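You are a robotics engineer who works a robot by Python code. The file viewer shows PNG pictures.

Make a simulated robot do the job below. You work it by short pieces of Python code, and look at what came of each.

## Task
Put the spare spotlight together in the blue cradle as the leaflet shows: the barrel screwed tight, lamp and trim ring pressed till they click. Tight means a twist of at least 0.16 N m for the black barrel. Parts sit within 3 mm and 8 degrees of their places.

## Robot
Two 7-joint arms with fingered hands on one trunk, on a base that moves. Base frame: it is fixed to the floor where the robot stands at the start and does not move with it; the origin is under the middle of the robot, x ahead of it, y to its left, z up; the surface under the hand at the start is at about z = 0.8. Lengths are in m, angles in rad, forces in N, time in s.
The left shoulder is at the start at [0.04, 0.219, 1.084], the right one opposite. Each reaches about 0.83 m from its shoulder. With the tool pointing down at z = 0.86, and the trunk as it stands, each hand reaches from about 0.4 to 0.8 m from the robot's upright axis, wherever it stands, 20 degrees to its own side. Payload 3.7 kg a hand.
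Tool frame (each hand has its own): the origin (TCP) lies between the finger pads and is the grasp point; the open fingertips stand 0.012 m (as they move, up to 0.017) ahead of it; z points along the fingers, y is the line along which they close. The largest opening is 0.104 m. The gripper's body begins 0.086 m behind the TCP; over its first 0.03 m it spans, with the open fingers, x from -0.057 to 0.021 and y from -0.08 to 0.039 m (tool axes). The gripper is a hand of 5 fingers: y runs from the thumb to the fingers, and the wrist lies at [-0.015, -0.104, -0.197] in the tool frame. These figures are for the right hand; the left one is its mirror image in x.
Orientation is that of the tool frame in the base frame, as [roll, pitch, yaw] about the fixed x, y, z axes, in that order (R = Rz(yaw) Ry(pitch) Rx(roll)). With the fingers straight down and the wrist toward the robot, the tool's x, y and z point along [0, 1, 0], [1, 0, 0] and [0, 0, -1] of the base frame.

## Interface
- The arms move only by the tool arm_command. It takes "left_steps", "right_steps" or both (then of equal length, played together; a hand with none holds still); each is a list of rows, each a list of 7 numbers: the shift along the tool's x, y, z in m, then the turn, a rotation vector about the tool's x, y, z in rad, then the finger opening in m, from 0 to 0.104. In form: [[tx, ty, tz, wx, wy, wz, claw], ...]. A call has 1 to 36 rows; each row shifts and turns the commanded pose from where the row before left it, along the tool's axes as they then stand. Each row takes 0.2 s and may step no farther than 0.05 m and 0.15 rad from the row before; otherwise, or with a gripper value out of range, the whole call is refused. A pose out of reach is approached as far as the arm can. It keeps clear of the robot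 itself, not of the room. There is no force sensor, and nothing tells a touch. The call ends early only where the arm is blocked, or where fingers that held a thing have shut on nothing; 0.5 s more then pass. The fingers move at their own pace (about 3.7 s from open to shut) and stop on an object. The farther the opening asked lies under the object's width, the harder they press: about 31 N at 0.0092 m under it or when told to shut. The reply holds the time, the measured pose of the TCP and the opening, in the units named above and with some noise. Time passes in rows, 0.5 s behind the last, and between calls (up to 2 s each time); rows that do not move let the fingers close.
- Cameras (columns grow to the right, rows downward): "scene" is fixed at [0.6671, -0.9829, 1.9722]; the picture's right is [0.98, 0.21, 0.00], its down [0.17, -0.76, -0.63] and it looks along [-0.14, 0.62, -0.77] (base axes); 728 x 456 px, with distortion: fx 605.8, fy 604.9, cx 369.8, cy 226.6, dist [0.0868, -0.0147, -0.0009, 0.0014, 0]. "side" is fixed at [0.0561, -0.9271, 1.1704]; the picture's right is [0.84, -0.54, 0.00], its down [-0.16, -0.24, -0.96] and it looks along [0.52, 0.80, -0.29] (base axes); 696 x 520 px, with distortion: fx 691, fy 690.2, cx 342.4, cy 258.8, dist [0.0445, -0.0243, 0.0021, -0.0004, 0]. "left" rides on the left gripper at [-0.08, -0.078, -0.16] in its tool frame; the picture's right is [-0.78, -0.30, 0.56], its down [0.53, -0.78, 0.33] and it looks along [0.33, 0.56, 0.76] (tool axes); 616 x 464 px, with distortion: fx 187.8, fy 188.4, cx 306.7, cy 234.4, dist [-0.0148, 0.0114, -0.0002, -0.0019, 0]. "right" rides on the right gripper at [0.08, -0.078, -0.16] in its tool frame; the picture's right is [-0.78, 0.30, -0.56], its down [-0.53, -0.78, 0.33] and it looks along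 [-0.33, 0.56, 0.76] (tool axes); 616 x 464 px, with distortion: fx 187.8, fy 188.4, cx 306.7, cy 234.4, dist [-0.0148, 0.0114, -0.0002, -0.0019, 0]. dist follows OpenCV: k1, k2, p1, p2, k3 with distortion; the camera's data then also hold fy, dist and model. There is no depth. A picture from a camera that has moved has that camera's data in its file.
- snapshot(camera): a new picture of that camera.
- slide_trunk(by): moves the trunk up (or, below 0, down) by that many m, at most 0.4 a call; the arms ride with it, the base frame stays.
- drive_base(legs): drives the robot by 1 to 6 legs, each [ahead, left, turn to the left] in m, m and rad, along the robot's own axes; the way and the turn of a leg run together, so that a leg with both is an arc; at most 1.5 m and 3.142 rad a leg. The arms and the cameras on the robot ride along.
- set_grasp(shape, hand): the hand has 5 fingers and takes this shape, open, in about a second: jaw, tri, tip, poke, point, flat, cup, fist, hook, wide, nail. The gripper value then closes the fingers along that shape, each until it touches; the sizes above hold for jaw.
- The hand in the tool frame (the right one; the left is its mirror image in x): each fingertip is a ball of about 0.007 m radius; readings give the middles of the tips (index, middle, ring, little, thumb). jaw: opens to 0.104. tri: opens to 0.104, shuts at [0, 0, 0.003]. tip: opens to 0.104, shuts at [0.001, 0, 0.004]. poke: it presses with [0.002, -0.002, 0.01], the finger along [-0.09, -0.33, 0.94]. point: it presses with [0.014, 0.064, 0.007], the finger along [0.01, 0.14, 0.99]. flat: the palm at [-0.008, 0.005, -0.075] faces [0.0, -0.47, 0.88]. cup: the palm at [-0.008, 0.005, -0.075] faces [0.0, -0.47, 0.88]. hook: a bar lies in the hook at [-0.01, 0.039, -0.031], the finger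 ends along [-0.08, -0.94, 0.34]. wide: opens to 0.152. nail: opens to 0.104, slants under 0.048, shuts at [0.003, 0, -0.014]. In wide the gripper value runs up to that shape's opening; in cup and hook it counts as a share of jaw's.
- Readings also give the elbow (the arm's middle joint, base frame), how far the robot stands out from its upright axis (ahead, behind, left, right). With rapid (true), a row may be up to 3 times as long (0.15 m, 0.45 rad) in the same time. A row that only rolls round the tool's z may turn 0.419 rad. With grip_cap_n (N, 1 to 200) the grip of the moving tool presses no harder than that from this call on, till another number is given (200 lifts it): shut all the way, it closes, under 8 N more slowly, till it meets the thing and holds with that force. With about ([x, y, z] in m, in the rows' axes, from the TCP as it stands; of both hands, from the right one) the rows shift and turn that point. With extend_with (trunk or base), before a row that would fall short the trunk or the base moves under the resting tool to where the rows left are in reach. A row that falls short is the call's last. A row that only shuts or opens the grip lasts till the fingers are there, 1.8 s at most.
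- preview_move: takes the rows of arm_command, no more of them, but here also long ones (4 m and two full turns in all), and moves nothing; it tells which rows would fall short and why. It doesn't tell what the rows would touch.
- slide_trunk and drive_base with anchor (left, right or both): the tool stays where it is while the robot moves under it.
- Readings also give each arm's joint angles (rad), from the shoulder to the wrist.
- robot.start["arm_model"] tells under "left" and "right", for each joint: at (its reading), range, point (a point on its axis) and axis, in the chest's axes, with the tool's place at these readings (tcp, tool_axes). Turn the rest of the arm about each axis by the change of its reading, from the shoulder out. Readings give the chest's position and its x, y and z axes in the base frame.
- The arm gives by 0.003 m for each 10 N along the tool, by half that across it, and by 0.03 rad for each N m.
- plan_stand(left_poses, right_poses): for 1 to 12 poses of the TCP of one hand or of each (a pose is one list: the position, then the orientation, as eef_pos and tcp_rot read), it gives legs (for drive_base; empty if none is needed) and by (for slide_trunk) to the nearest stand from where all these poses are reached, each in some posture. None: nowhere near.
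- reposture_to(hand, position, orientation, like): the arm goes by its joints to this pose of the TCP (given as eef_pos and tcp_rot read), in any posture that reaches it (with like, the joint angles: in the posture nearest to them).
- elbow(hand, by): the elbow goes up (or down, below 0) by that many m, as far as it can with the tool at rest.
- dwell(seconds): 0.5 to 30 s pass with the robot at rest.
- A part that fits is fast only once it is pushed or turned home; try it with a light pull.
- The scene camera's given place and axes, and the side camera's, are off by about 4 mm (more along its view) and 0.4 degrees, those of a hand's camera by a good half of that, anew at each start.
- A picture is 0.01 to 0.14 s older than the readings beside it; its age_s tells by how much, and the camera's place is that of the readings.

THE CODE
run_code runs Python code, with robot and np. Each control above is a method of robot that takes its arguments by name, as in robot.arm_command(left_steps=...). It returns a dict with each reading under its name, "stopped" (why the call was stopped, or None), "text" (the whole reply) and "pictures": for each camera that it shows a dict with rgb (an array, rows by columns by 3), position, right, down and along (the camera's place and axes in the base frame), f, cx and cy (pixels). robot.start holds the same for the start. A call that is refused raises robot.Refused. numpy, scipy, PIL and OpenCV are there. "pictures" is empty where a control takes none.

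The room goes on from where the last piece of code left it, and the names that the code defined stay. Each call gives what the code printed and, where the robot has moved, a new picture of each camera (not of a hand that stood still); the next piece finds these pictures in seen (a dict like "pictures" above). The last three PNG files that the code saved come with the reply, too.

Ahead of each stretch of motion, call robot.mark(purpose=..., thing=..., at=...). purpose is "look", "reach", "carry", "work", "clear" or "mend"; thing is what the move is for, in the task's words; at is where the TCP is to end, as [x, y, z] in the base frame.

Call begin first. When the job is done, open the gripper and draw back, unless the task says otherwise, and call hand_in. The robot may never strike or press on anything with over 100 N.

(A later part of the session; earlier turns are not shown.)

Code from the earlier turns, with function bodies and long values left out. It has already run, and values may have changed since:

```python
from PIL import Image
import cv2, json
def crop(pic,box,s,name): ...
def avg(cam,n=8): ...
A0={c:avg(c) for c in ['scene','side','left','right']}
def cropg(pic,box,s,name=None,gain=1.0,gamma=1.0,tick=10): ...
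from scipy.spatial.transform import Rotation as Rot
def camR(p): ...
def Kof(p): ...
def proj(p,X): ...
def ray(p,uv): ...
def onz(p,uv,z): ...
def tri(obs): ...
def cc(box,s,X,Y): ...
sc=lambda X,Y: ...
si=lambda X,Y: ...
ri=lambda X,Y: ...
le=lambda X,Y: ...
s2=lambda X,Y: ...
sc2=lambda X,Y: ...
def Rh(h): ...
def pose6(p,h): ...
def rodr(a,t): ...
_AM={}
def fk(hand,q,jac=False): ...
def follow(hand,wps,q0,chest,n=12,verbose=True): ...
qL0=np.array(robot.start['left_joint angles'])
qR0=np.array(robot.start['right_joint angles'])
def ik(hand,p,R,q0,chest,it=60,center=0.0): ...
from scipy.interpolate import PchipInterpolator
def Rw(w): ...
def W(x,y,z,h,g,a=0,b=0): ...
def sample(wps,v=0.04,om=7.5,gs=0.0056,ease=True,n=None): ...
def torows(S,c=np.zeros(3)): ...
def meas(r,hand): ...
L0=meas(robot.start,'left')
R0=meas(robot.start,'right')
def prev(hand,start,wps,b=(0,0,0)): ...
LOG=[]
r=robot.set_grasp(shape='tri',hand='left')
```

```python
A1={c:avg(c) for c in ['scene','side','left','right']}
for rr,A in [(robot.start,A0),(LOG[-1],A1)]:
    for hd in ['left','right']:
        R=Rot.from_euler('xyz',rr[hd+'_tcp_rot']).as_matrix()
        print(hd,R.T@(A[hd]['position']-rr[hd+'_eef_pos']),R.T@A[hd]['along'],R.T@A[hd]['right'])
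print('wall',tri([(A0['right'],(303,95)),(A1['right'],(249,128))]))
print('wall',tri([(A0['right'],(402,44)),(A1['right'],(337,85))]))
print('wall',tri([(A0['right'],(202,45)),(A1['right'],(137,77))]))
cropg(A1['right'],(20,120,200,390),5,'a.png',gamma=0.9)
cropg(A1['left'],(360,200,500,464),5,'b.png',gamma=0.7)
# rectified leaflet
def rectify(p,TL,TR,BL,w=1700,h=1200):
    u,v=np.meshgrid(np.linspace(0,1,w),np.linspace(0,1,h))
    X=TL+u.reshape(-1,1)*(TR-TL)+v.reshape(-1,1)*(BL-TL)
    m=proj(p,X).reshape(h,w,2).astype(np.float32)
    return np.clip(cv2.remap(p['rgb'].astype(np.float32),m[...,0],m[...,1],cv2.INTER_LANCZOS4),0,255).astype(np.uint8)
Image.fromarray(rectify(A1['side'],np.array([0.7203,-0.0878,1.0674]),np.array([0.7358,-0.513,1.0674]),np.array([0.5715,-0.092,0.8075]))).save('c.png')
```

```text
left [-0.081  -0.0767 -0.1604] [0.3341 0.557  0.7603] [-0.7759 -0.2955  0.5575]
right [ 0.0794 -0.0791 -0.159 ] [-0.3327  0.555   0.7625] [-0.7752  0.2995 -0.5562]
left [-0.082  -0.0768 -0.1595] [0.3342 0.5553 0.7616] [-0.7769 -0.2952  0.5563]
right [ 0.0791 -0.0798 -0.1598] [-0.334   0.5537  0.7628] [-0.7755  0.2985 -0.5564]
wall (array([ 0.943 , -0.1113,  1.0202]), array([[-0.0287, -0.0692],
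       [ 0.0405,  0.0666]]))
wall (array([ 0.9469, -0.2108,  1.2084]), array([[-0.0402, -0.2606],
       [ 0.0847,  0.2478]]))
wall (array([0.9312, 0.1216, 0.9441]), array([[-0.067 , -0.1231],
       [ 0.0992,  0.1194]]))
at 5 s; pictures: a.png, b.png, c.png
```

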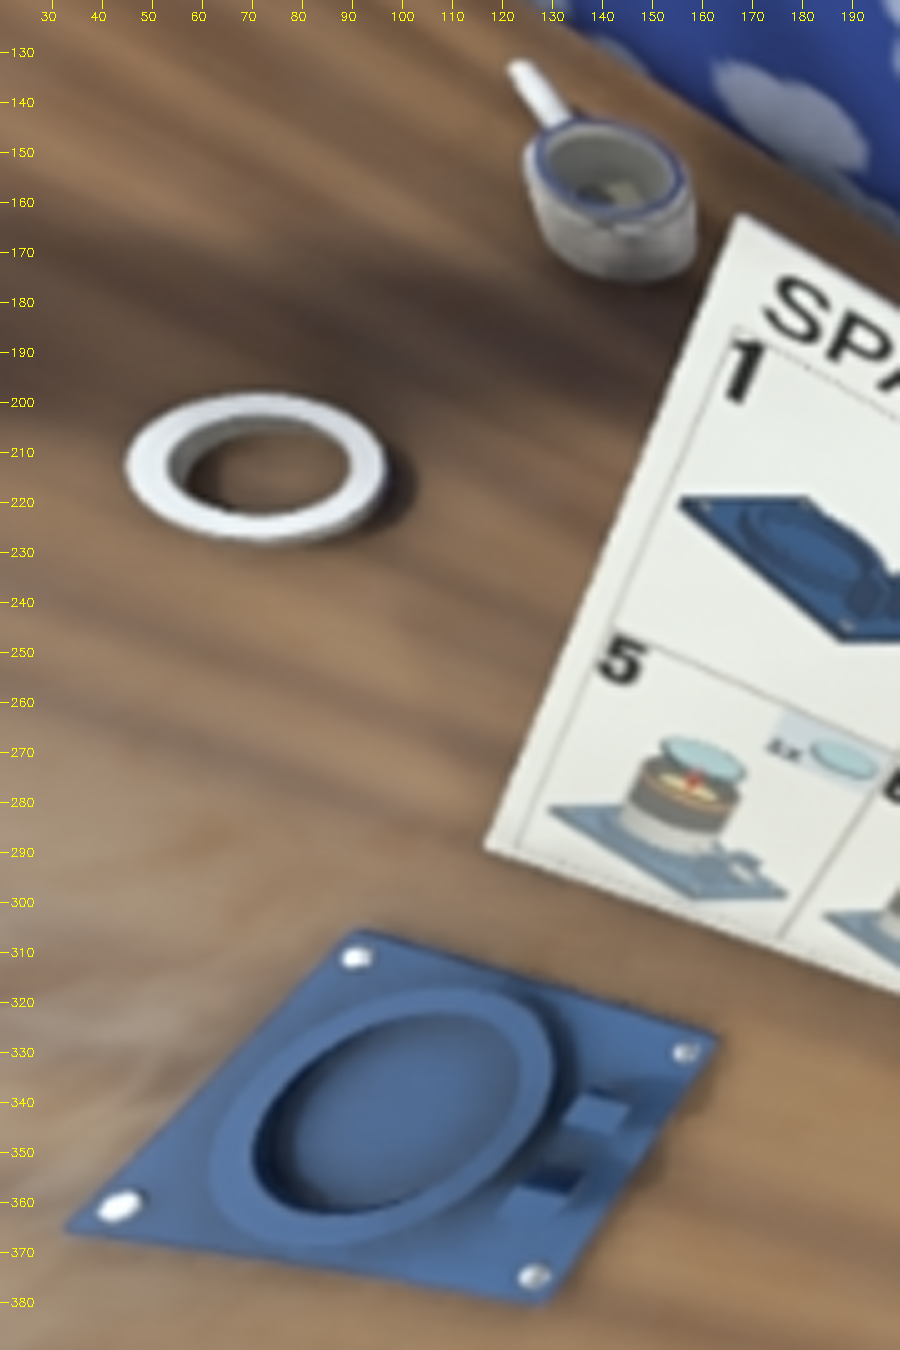

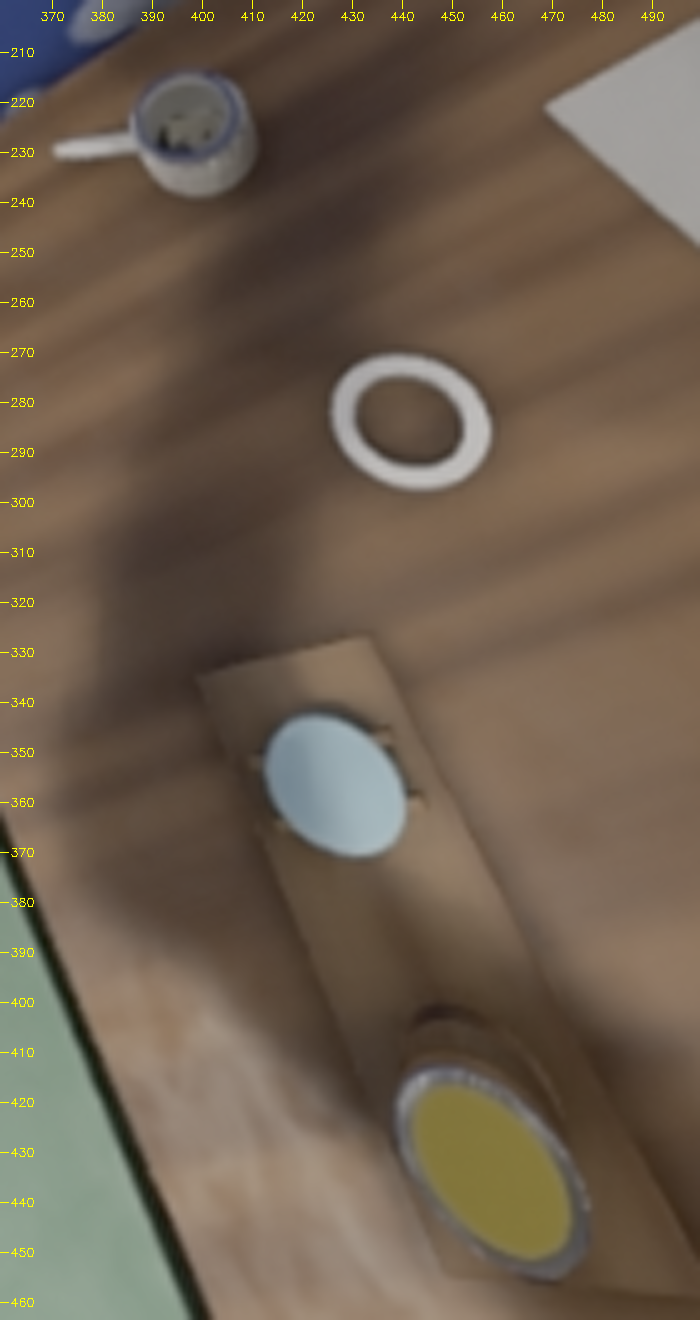

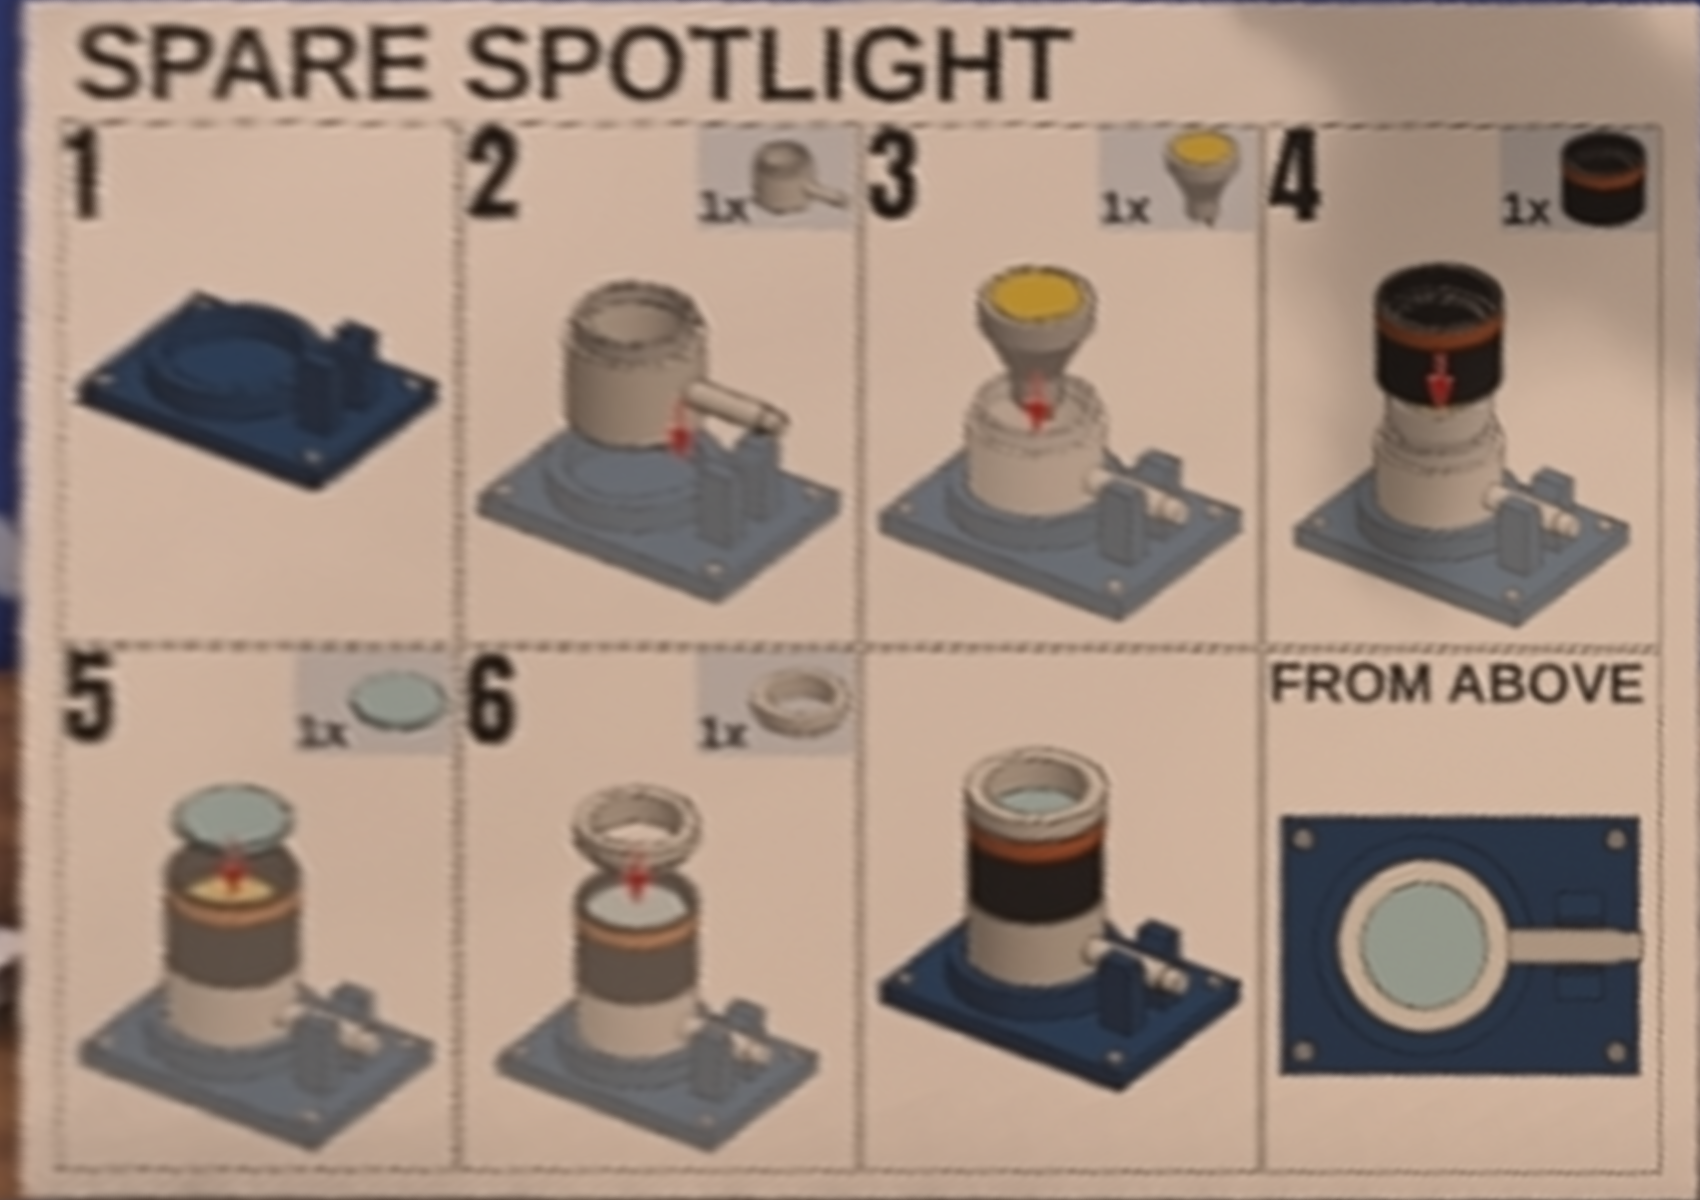

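```python
CUR={'left':W(0.6828,0.1690,1.2046,-0.16,0.103),'right':W(0.6372,-0.2788,1.179,-0.16,0.104)}
OFF={'left':np.zeros(3),'right':np.zeros(3)}
MNT={'left':[], 'right':[]}
def note_mount(r,pics):
    for hd in ['left','right']:
        if hd in pics:
            p=pics[hd]; Rc=camR(p); R=Rot.from_euler('xyz',r[hd+'_tcp_rot']).as_matrix()
            MNT[hd].append((Rc@(np.array(r[hd+'_eef_pos'])-p['position']),Rc@R))
note_mount(robot.start,A0); note_mount(LOG[-1],A1)
def tcp_of(p,hd):
    t=np.mean([m[0] for m in MNT[hd]],0); Rm=Rot.from_matrix([m[1] for m in MNT[hd]]).mean().as_matrix()
    Rc=camR(p); return p['position']+Rc.T@t, Rc.T@Rm
def fine(p,hd):
    t,R=tcp_of(p,hd); h=np.degrees(np.arctan2(R[1,1]-R[0,0],R[0,1]+R[1,0])); v=np.degrees(Rot.from_matrix(Rh(h).T@R).as_rotvec())
    return np.r_[t,h,v[:2]]
def play(SL=None,SR=None,quiet=False,**kw):
    S={k:v for k,v in (('left',SL),('right',SR)) if v is not None}
    n=max(len(v) for v in S.values())
    for k in S: S[k]=np.vstack([S[k]]+[S[k][-1:]]*(n-len(S[k])))
    rows={k:torows(v,OFF[k]) for k,v in S.items()}
    for i in range(0,n-1,36):
        r=robot.arm_command(**{k+'_steps':v[i:i+36] for k,v in rows.items()},**kw); LOG.append(r); note_mount(r,r['pictures'])
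        for k in S: CUR[k]=S[k][min(i+36,n-1)].copy()
        if r['stopped']: print('STOPPED',r['stopped'],r['text']); break
    if not quiet:
        for k in S:
            print(k,'t',r['time_s'],'cmd',np.r_[CUR[k][:3]-Rw(CUR[k])@OFF[k],CUR[k][3:]],'\n   meas',meas(r,k),'\n   fine',fine(r['pictures'][k],k) if k in r['pictures'] else None)
            print('   tips',[r[k+'_fingertips'][j] for j in (0,1,4)],'q',r[k+'_joint angles'],'elb',r[k+'_elbow'])
        extra=[l for l in r['text'].split('\n') if not l.startswith(('time_s','left_','right_','trunk','robot x','stands','chest'))]
        if extra: print(extra)
    return r
def path(hd,*wps,**kw): return sample([CUR[hd]]+list(wps),**kw)
SL=path('left',W(0.815,0.064,0.99,0,0.09),W(0.83,0.052,0.90,0,0.082))
SR=path('right',W(0.474,-0.49,0.98,20,0.09),n=len(SL)-1)
print(len(SL),len(SR)); print(robot.preview_move(left_steps=torows(SL),right_steps=torows(SR))['text'])
ch=np.array(LOG[-1]['chest position'])
q=np.array(LOG[-1]['right_joint angles'])
for w in SR: q,e,pts=ik('right',w[:3],Rw(w),q,ch)
print(q,pts, proj(A1['side'],pts))
```

```text
12 12
right hand would fall short: row 9, 10, 11 (row 9: joint 7 at its end (1 is at the shoulder); short by 0.024 m and 0.035 rad; another posture of the arm reaches the last pose; with extend_with the robot looks for a place from which the rows are in reach)
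left fingertips at the last pose, as now bent (base frame): [[0.887, 0.044, 0.897], [0.888, 0.061, 0.896], [0.822, 0.077, 0.953], [0.82, 0.088, 0.957], [0.769, 0.052, 0.898]]
right fingertips at the last pose, as now bent (base frame): [[0.524, -0.464, 0.978], [0.531, -0.48, 0.977], [0.537, -0.496, 0.981], [0.54, -0.511, 1.0], [0.417, -0.51, 0.979]]
[ 0.6331  1.8928 -0.7975  2.2103 -1.6257  0.6846 -2.972 ] [[ 0.1626 -0.2007  1.1625]
 [ 0.1626 -0.2692  1.1625]
 [ 0.1489 -0.3548  1.2018]
 [ 0.1359 -0.5597  1.2888]
 [ 0.2239 -0.5457  1.2535]
 [ 0.3917 -0.4791  1.1697]
 [ 0.4239 -0.4721  1.1257]] [[   9.7601   57.4247]
 [  23.0486   58.3394]
 [  15.7443    2.44  ]
 [  33.969  -239.231 ]
 [ 216.8938 -114.8943]
 [ 391.9176   50.7177]
 [ 417.0018  106.6771]]
at 5 s; pictures: scene, side
```

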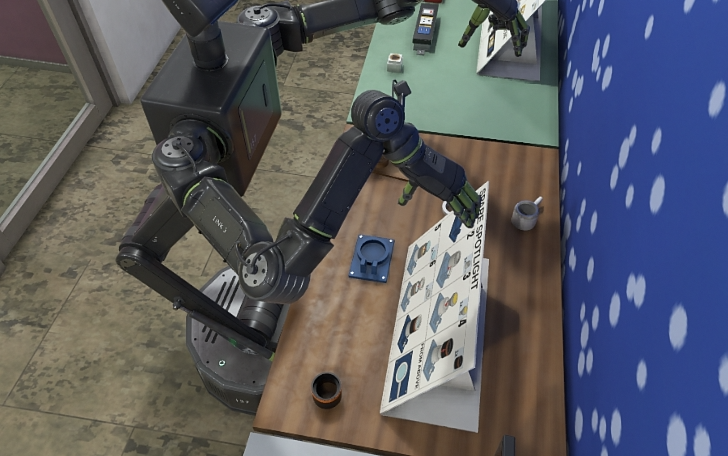

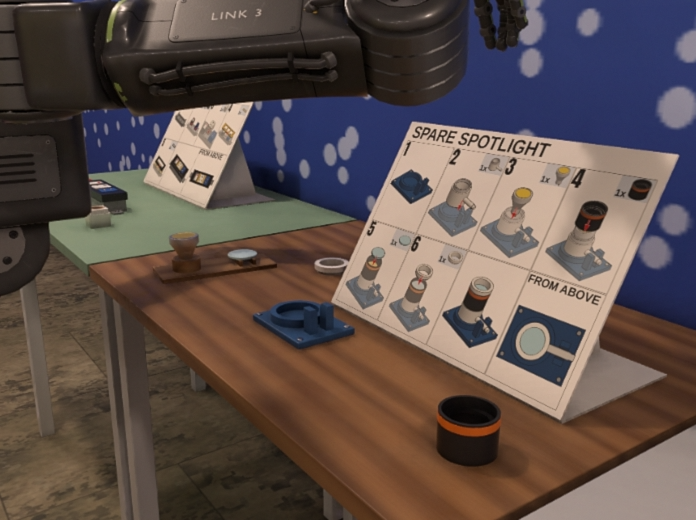

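```python
def camat(hd,w,c=np.zeros(3)):
    t=np.mean([m[0] for m in MNT[hd]],0); Rm=Rot.from_matrix([m[1] for m in MNT[hd]]).mean().as_matrix()
    R=Rw(w); Rc=Rm@R.T; p=dict(A1[hd]); p['position']=w[:3]-R@c-Rc.T@t; p['right'],p['down'],p['along']=Rc; return p
for h in [0,-8,-15,-25]:
  for z in [0.98,0.93]:
    SR=path('right',W(0.474,-0.49,z,h,0.09),n=len(SL)-1)
    S2=np.vstack([SR,sample([SR[-1],W(0.474,-0.49,0.825,h,0.09)])[1:]])
    print(h,z,robot.preview_move(right_steps=torows(S2))['text'].split('\n')[0])
    q=np.array(LOG[-1]['right_joint angles'])
    for w in SR: q,e,pts=ik('right',w[:3],Rw(w),q,ch)
    print('  ',q,pts[3],proj(A1['side'],pts[[3,5]]).round().tolist(),proj(A1['scene'],pts[[3,5]]).round().tolist(),proj(camat('right',SR[-1]),[[0.488,-0.125,0.82],[0.488,-0.125,0.92]]).round().tolist())
```

```text
0 0.98 every row is in reach
   [ 0.9271  1.9451 -1.0431  2.1959 -1.6924  0.7711 -2.7147] [ 0.0885 -0.5708  1.2304] [[-67.0, -106.0], [389.0, 40.0]] [[45.0, 269.0], [250.0, 286.0]] [[-83.0, 108.0], [-475.0, -146.0]]
0 0.93 every row is in reach
   [ 0.8094  1.9128 -1.1238  2.1896 -1.8786  0.616  -2.5954] [ 0.1036 -0.5741  1.2304] [[-24.0, -103.0], [388.0, 111.0]] [[53.0, 273.0], [254.0, 303.0]] [[-189.0, 37.0], [-1858.0, -1045.0]]
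-8 0.98 every row is in reach
   [ 0.9349  1.9322 -1.0355  2.24   -1.8371  0.8426 -2.4659] [ 0.0911 -0.572   1.2277] [[-58.0, -99.0], [376.0, 40.0]] [[47.0, 271.0], [252.0, 279.0]] [[-216.0, 126.0], [-1492.0, -383.0]]
-8 0.93 every row is in reach
   [ 0.821   1.8994 -1.1226  2.2336 -2.0428  0.7039 -2.3268] [ 0.1058 -0.5753  1.227 ] [[-17.0, -94.0], [375.0, 109.0]] [[55.0, 275.0], [257.0, 296.0]] [[-474.0, 23.0], [-11674.0, -4920.0]]
-15 0.98 every row is in reach
   [ 0.9425  1.9108 -1.0259  2.2729 -1.9382  0.9298 -2.2725] [ 0.0959 -0.574   1.2235] [[-42.0, -87.0], [367.0, 40.0]] [[50.0, 275.0], [255.0, 272.0]] [[-407.0, 158.0], [-4880.0, -922.0]]
-15 0.93 every row is in reach
   [ 0.8283  1.879  -1.1156  2.2663 -2.1452  0.8026 -2.1307] [ 0.11   -0.5769  1.2225] [[-3.0, -81.0], [366.0, 108.0]] [[59.0, 278.0], [260.0, 290.0]] [[-1035.0, 19.0], [-117762.0, -34785.0]]
-25 0.98 every row is in reach
   [ 0.9524  1.8641 -1.0073  2.309  -2.0415  1.0834 -2.0349] [ 0.107  -0.5778  1.2149] [[-8.0, -63.0], [358.0, 41.0]] [[59.0, 281.0], [261.0, 264.0]] [[-948.0, 283.0], [-42668.0, -1978.0]]
-25 0.93 every row is in reach
   [ 0.8347  1.8357 -1.097   2.3023 -2.237   0.9669 -1.9008] [ 0.1197 -0.58    1.2135] [[26.0, -57.0], [357.0, 106.0]] [[66.0, 285.0], [265.0, 281.0]] [[-3527.0, 224.0], [-116343246.0, -12685720.0]]
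at 5 s; pictures: scene, side
```

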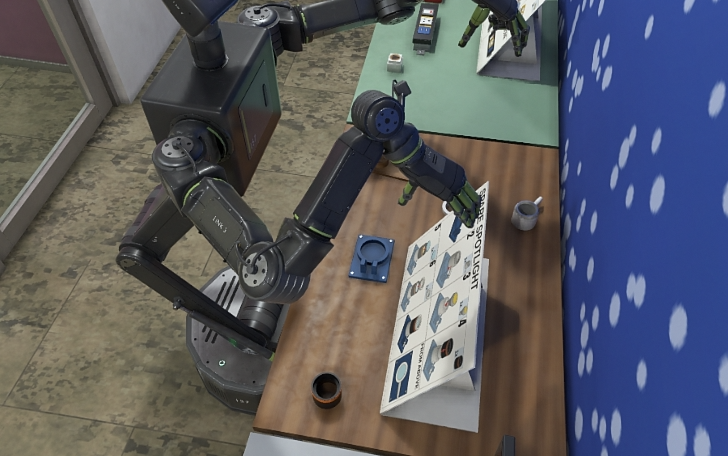

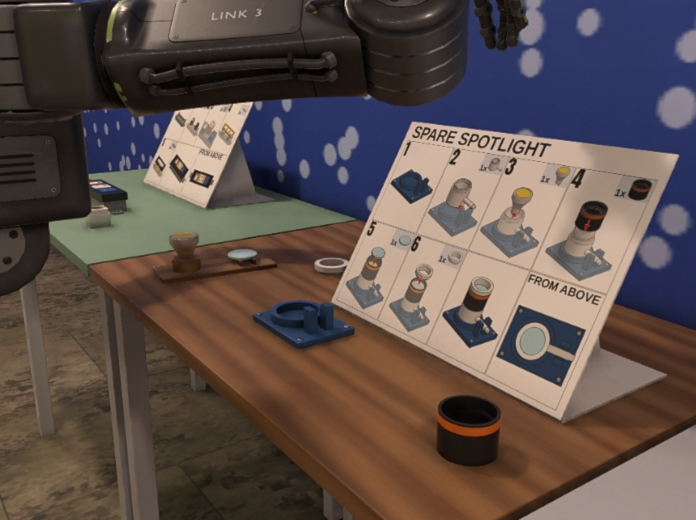

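```python
for w in [W(0.50,-0.43,1.06,5,0.09),W(0.49,-0.42,1.04,8,0.09),W(0.49,-0.40,1.03,10,0.09),W(0.48,-0.42,1.02,10,0.09)]:
    SR=path('right',w,n=len(SL)-1)
    q=np.array(LOG[-1]['right_joint angles'])
    for w in SR: q,e,pts=ik('right',w[:3],Rw(w),q,ch)
    hp=w[:3]+np.array([[0.024,0.074,-0.03],[0.024,0.04,-0.1],[0.08,-0.08,-0.16],[0,-0.104,-0.197]])@Rw(w).T
    print(w,robot.preview_move(right_steps=torows(SR))['text'].split('\n')[0],q,'\n  scene',proj(A1['scene'],hp).round().tolist(),'rc',proj(camat('right',SR[-1]),[[0.488,-0.125,0.82],[0.488,-0.125,0.88]]).round().tolist())
print(proj(A1['scene'],[[0.488,-0.125,0.82],[0.488,-0.125,0.92]]))
```

```text
[ 0.5  -0.43  1.06  5.    0.    0.    0.09] every row is in reach [ 1.0679  1.7071 -0.7553  2.1987 -1.6147  1.2073 -2.6611] 
  scene [[388.0, 286.0], [369.0, 260.0], [301.0, 204.0], [273.0, 225.0]] rc [[56.0, 192.0], [32.0, 167.0]]
[ 0.49 -0.42  1.04  8.    0.    0.    0.09] every row is in reach [ 1.0194  1.7621 -0.7957  2.2548 -1.6145  1.0968 -2.6854] 
  scene [[383.0, 284.0], [364.0, 260.0], [295.0, 208.0], [270.0, 230.0]] rc [[79.0, 180.0], [60.0, 153.0]]
[ 0.49 -0.4   1.03 10.    0.    0.    0.09] every row is in reach [ 0.9937  1.7257 -0.789   2.2967 -1.6591  1.0922 -2.6433] 
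  scene [[385.0, 277.0], [366.0, 254.0], [297.0, 204.0], [274.0, 226.0]] rc [[98.0, 183.0], [84.0, 157.0]]
[ 0.48 -0.42  1.02 10.    0.    0.    0.09] every row is in reach [ 0.9768  1.8272 -0.8554  2.2882 -1.6168  0.9774 -2.7281] 
  scene [[377.0, 288.0], [358.0, 265.0], [289.0, 216.0], [265.0, 239.0]] rc [[90.0, 166.0], [73.0, 136.0]]
[[373.6771 248.6571]
 [373.8947 221.8952]]
at 5 s; pictures: scene, side
```

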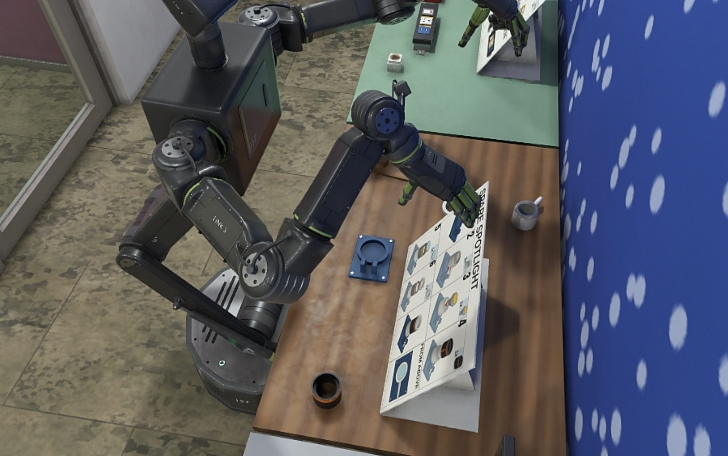

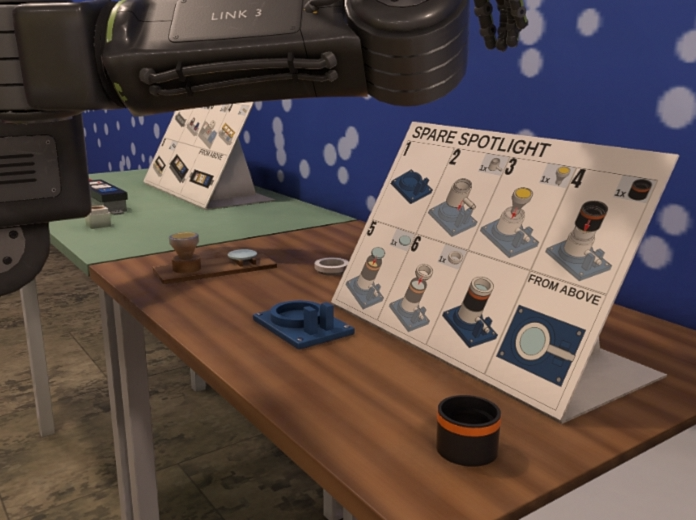

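```python
robot.mark(purpose='reach',thing='spotlight housing',at=[0.83,0.052,0.90])
SL=path('left',W(0.815,0.064,0.99,0,0.09),W(0.83,0.052,0.90,0,0.082),v=0.035)
SR=path('right',W(0.478,-0.425,1.015,10,0.09),n=len(SL)-1)
r=play(SL,SR)
def look(cams=('scene','side','left','right'),n=6): return {c:avg(c,n) for c in cams}
A2=look()
print(fine(A2['left'],'left'),fine(A2['right'],'right'))
cropg(A2['left'],(250,180,450,380),6,'a.png',gamma=0.7);
```

```text
left t 8.2 cmd [0.83  0.052 0.9   0.    0.    0.    0.082] 
   meas [ 0.8288  0.0533  0.8999 -0.1601  0.1485  0.1146  0.0803] 
   fine None
   tips [[-0.0092, 0.0486, 0.0044], [0.0091, 0.0485, 0.0042], [0.0, -0.0489, 0.0023]] q [1.253, 0.187, -1.052, 0.86, 0.677, -1.147, 0.616] elb [0.4666, 0.2099, 1.0724]
right t 8.2 cmd [ 0.478 -0.425  1.015 10.     0.     0.     0.09 ] 
   meas [ 0.4753 -0.426   1.0159  9.7521  0.2631  0.0573  0.0892] 
   fine None
   tips [[0.006, 0.0521, 0.0044], [-0.0103, 0.0523, 0.0043], [-0.0002, -0.0526, 0.0026]] q [1.152, 1.82, -1.011, 2.297, -1.628, 1.014, -2.745] elb [0.1087, -0.5796, 1.1953]
["left joints allow a turn about the tool's z of: [0.698, -0.698]", "right joints allow a turn about the tool's z of: [1.222, 0.0]"]
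[ 0.8276  0.053   0.9004 -0.1214  0.1963  0.1067] [ 0.4775 -0.4246  1.0156  9.6196  0.0862  0.1076]
at 8 s; pictures: scene, right, left, side, a.png
```

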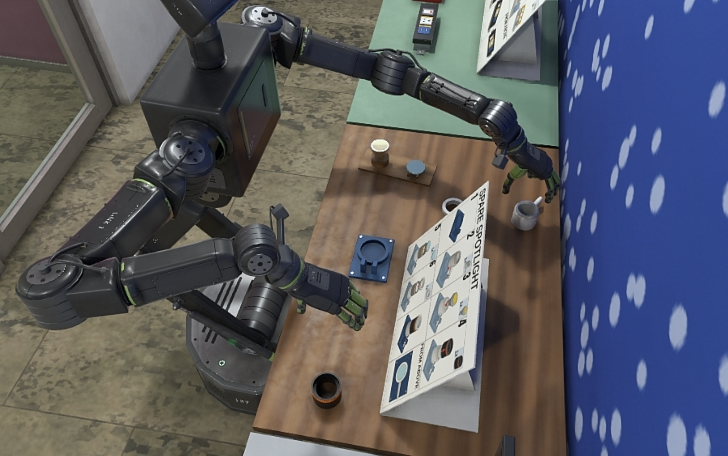

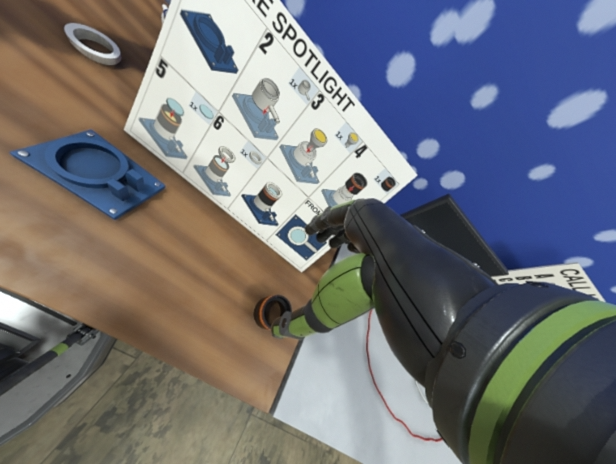

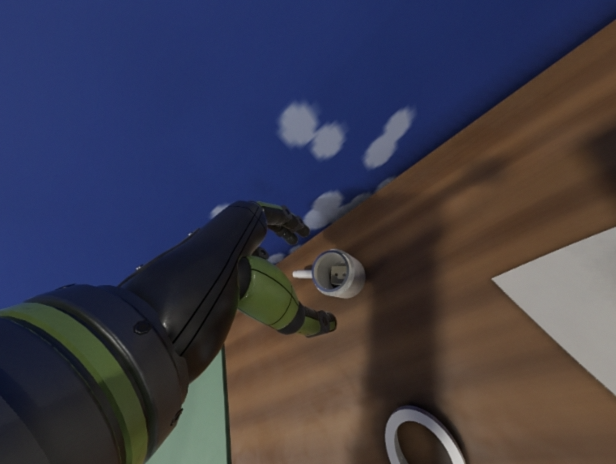

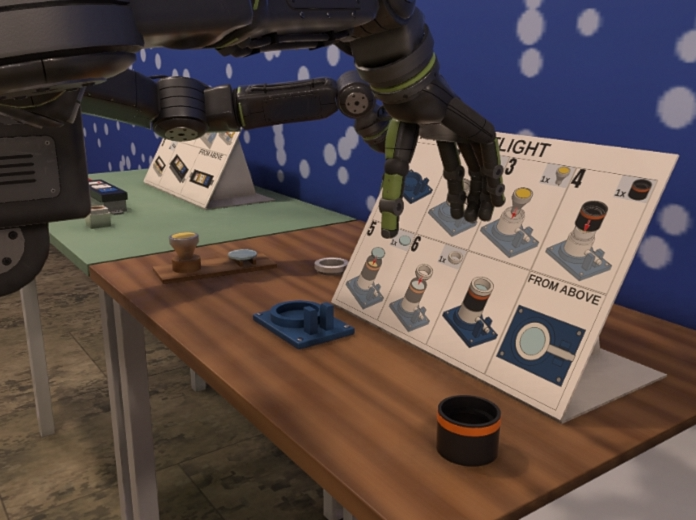

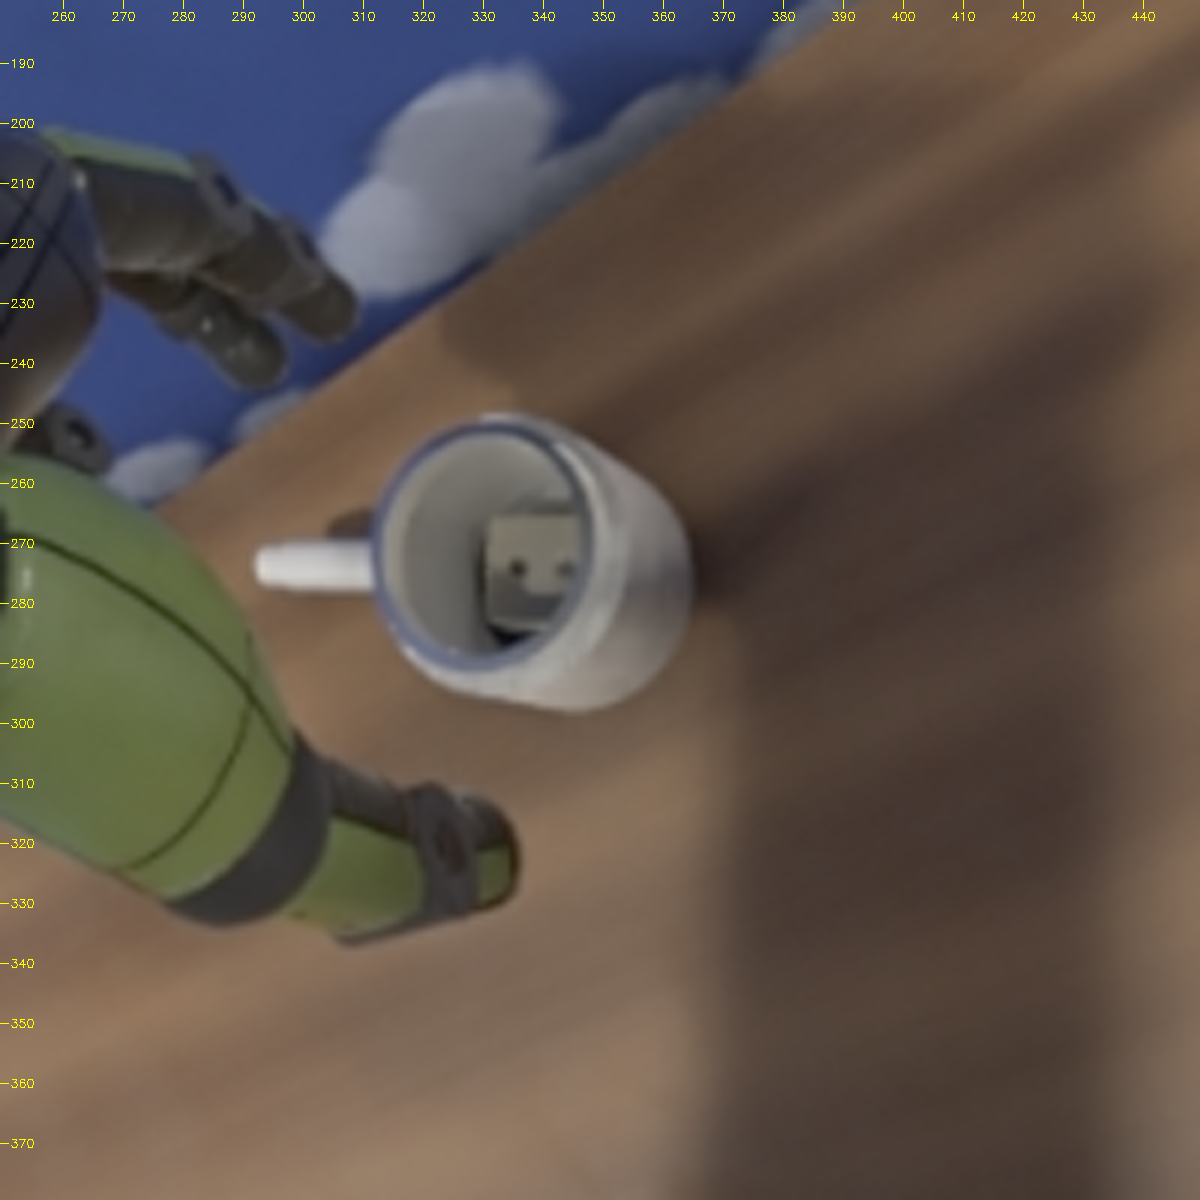

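```python
note_mount(LOG[-1],A2)
VIEWS={}  # name -> (camera, picture)
def addviews(tag,A):
    for c,p in A.items(): VIEWS[f'{c}{tag}']=(c,p)
addviews(0,A0);addviews(1,A1);addviews(2,A2)
CAL={c:np.zeros(6) for c in ['scene','side','left','right']}; CAL['pp']=np.zeros(2)
DV={}
def corr(c,p,d=None,pp=None,dv=None):
    d=CAL[c] if d is None else d; pp=CAL['pp'] if pp is None else pp
    if dv is not None: d=d+dv
    Rc=camR(p); q=dict(p); q['position']=p['position']+Rc.T@d[:3]
    q['right'],q['down'],q['along']=Rot.from_rotvec(d[3:]).as_matrix()@Rc
    q['cx']=p['cx']+pp[0]; q['cy']=p['cy']+pp[1]; return q
def V(n): return corr(*VIEWS[n],dv=DV.get(n))
def circ(c,r,n=90,ax=None,a0=0,a1=360):
    t=np.radians(np.linspace(a0,a1,n)); P=np.stack([r*np.cos(t),r*np.sin(t),0*t],1)
    if ax is not None: P=P@Rot.align_vectors([ax],[[0,0,1]])[0].as_matrix().T
    return np.array(c)+P
def ball(p,c,r):
    d=np.array(c)-p['position']; return circ(c,r,30,d/np.linalg.norm(d))
def over(p,curves,box=None,s=6,name=None,gamma=0.7,gain=1,ctr=None,half=40,tick=10):
    if box is None:
        u=proj(p,ctr)[0]; H,Wd=p['rgb'].shape[:2]; x=int(np.clip(u[0]-half,0,Wd-2*half)); y=int(np.clip(u[1]-half,0,H-2*half)); box=(x,y,x+2*half,y+2*half)
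    a=cropg(p,box,s,gamma=gamma,gain=gain,tick=tick); cols=[(255,0,0),(0,255,0),(0,255,255),(255,0,255),(255,160,0),(255,255,255)]
    for i,C in enumerate(curves):
        for u in (proj(p,C)-box[:2]+0.5)*s:
            if abs(u).max()<1e4: cv2.circle(a,(int(u[0]),int(u[1])),1,cols[i%6],-1)
    if name: Image.fromarray(a).save(name)
    return a
def tile(ims,name,nc=3):
    H=max(i.shape[0] for i in ims);Wd=max(i.shape[1] for i in ims); nr=-(-len(ims)//nc)
    T=np.zeros((H*nr,Wd*min(nc,len(ims)),3),np.uint8)
    for k,i in enumerate(ims): T[(k//nc)*H:(k//nc)*H+i.shape[0],(k%nc)*Wd:(k%nc)*Wd+i.shape[1]]=i
    Image.fromarray(T).save(name)
def plane_img(p,O,U,Vv,w,h,res):
    u,v=np.meshgrid(np.arange(w)*res,np.arange(h)*res)
    X=O+u.reshape(-1,1)*U+v.reshape(-1,1)*Vv
    m=proj(p,X); dd=(X-p['position']); ok=(dd@p['along'])/np.linalg.norm(dd,axis=1)>0.4
    m[~ok]=-100; m=m.reshape(h,w,2).astype(np.float32)
    im=cv2.remap(p['rgb'].astype(np.float32),m[...,0],m[...,1],cv2.INTER_CUBIC)
    H,Wd=p['rgb'].shape[:2]; valid=(m[...,0]>2)&(m[...,0]<Wd-3)&(m[...,1]>2)&(m[...,1]<H-3)
    return im,valid
def unit(v): v=np.array(v,float); return v/np.linalg.norm(v)
TL=np.array([0.7203,-0.0878,1.0674]); LU=unit([0.0155,-0.425,0]); LV=unit(np.array([-0.15,-0.0055,-0.26]))
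WO=np.array([0.9095,0.7,1.45]); WU=LU; WV=np.array([0,0,-1.])
names=['side1','scene2','right0','right1','right2','left0','left1','left2']
tile([np.clip(plane_img(V(n),WO,WU,WV,700,330,0.002)[0],0,255).astype(np.uint8) for n in names],'a.png',2)
t,R=tcp_of(A2['left'],'left'); p=V('left2')
over(p,[ball(p,t+R@np.array(LOG[-1]['left_fingertips'][j]),0.007) for j in (0,1,4)]+[circ([0.8298,0.0516,0.858],0.0245),circ([0.8298,0.0516,0.805],0.028)],(270,205,380,345),8,'b.png');
```

```text
at 8 s; pictures: a.png, b.png
```

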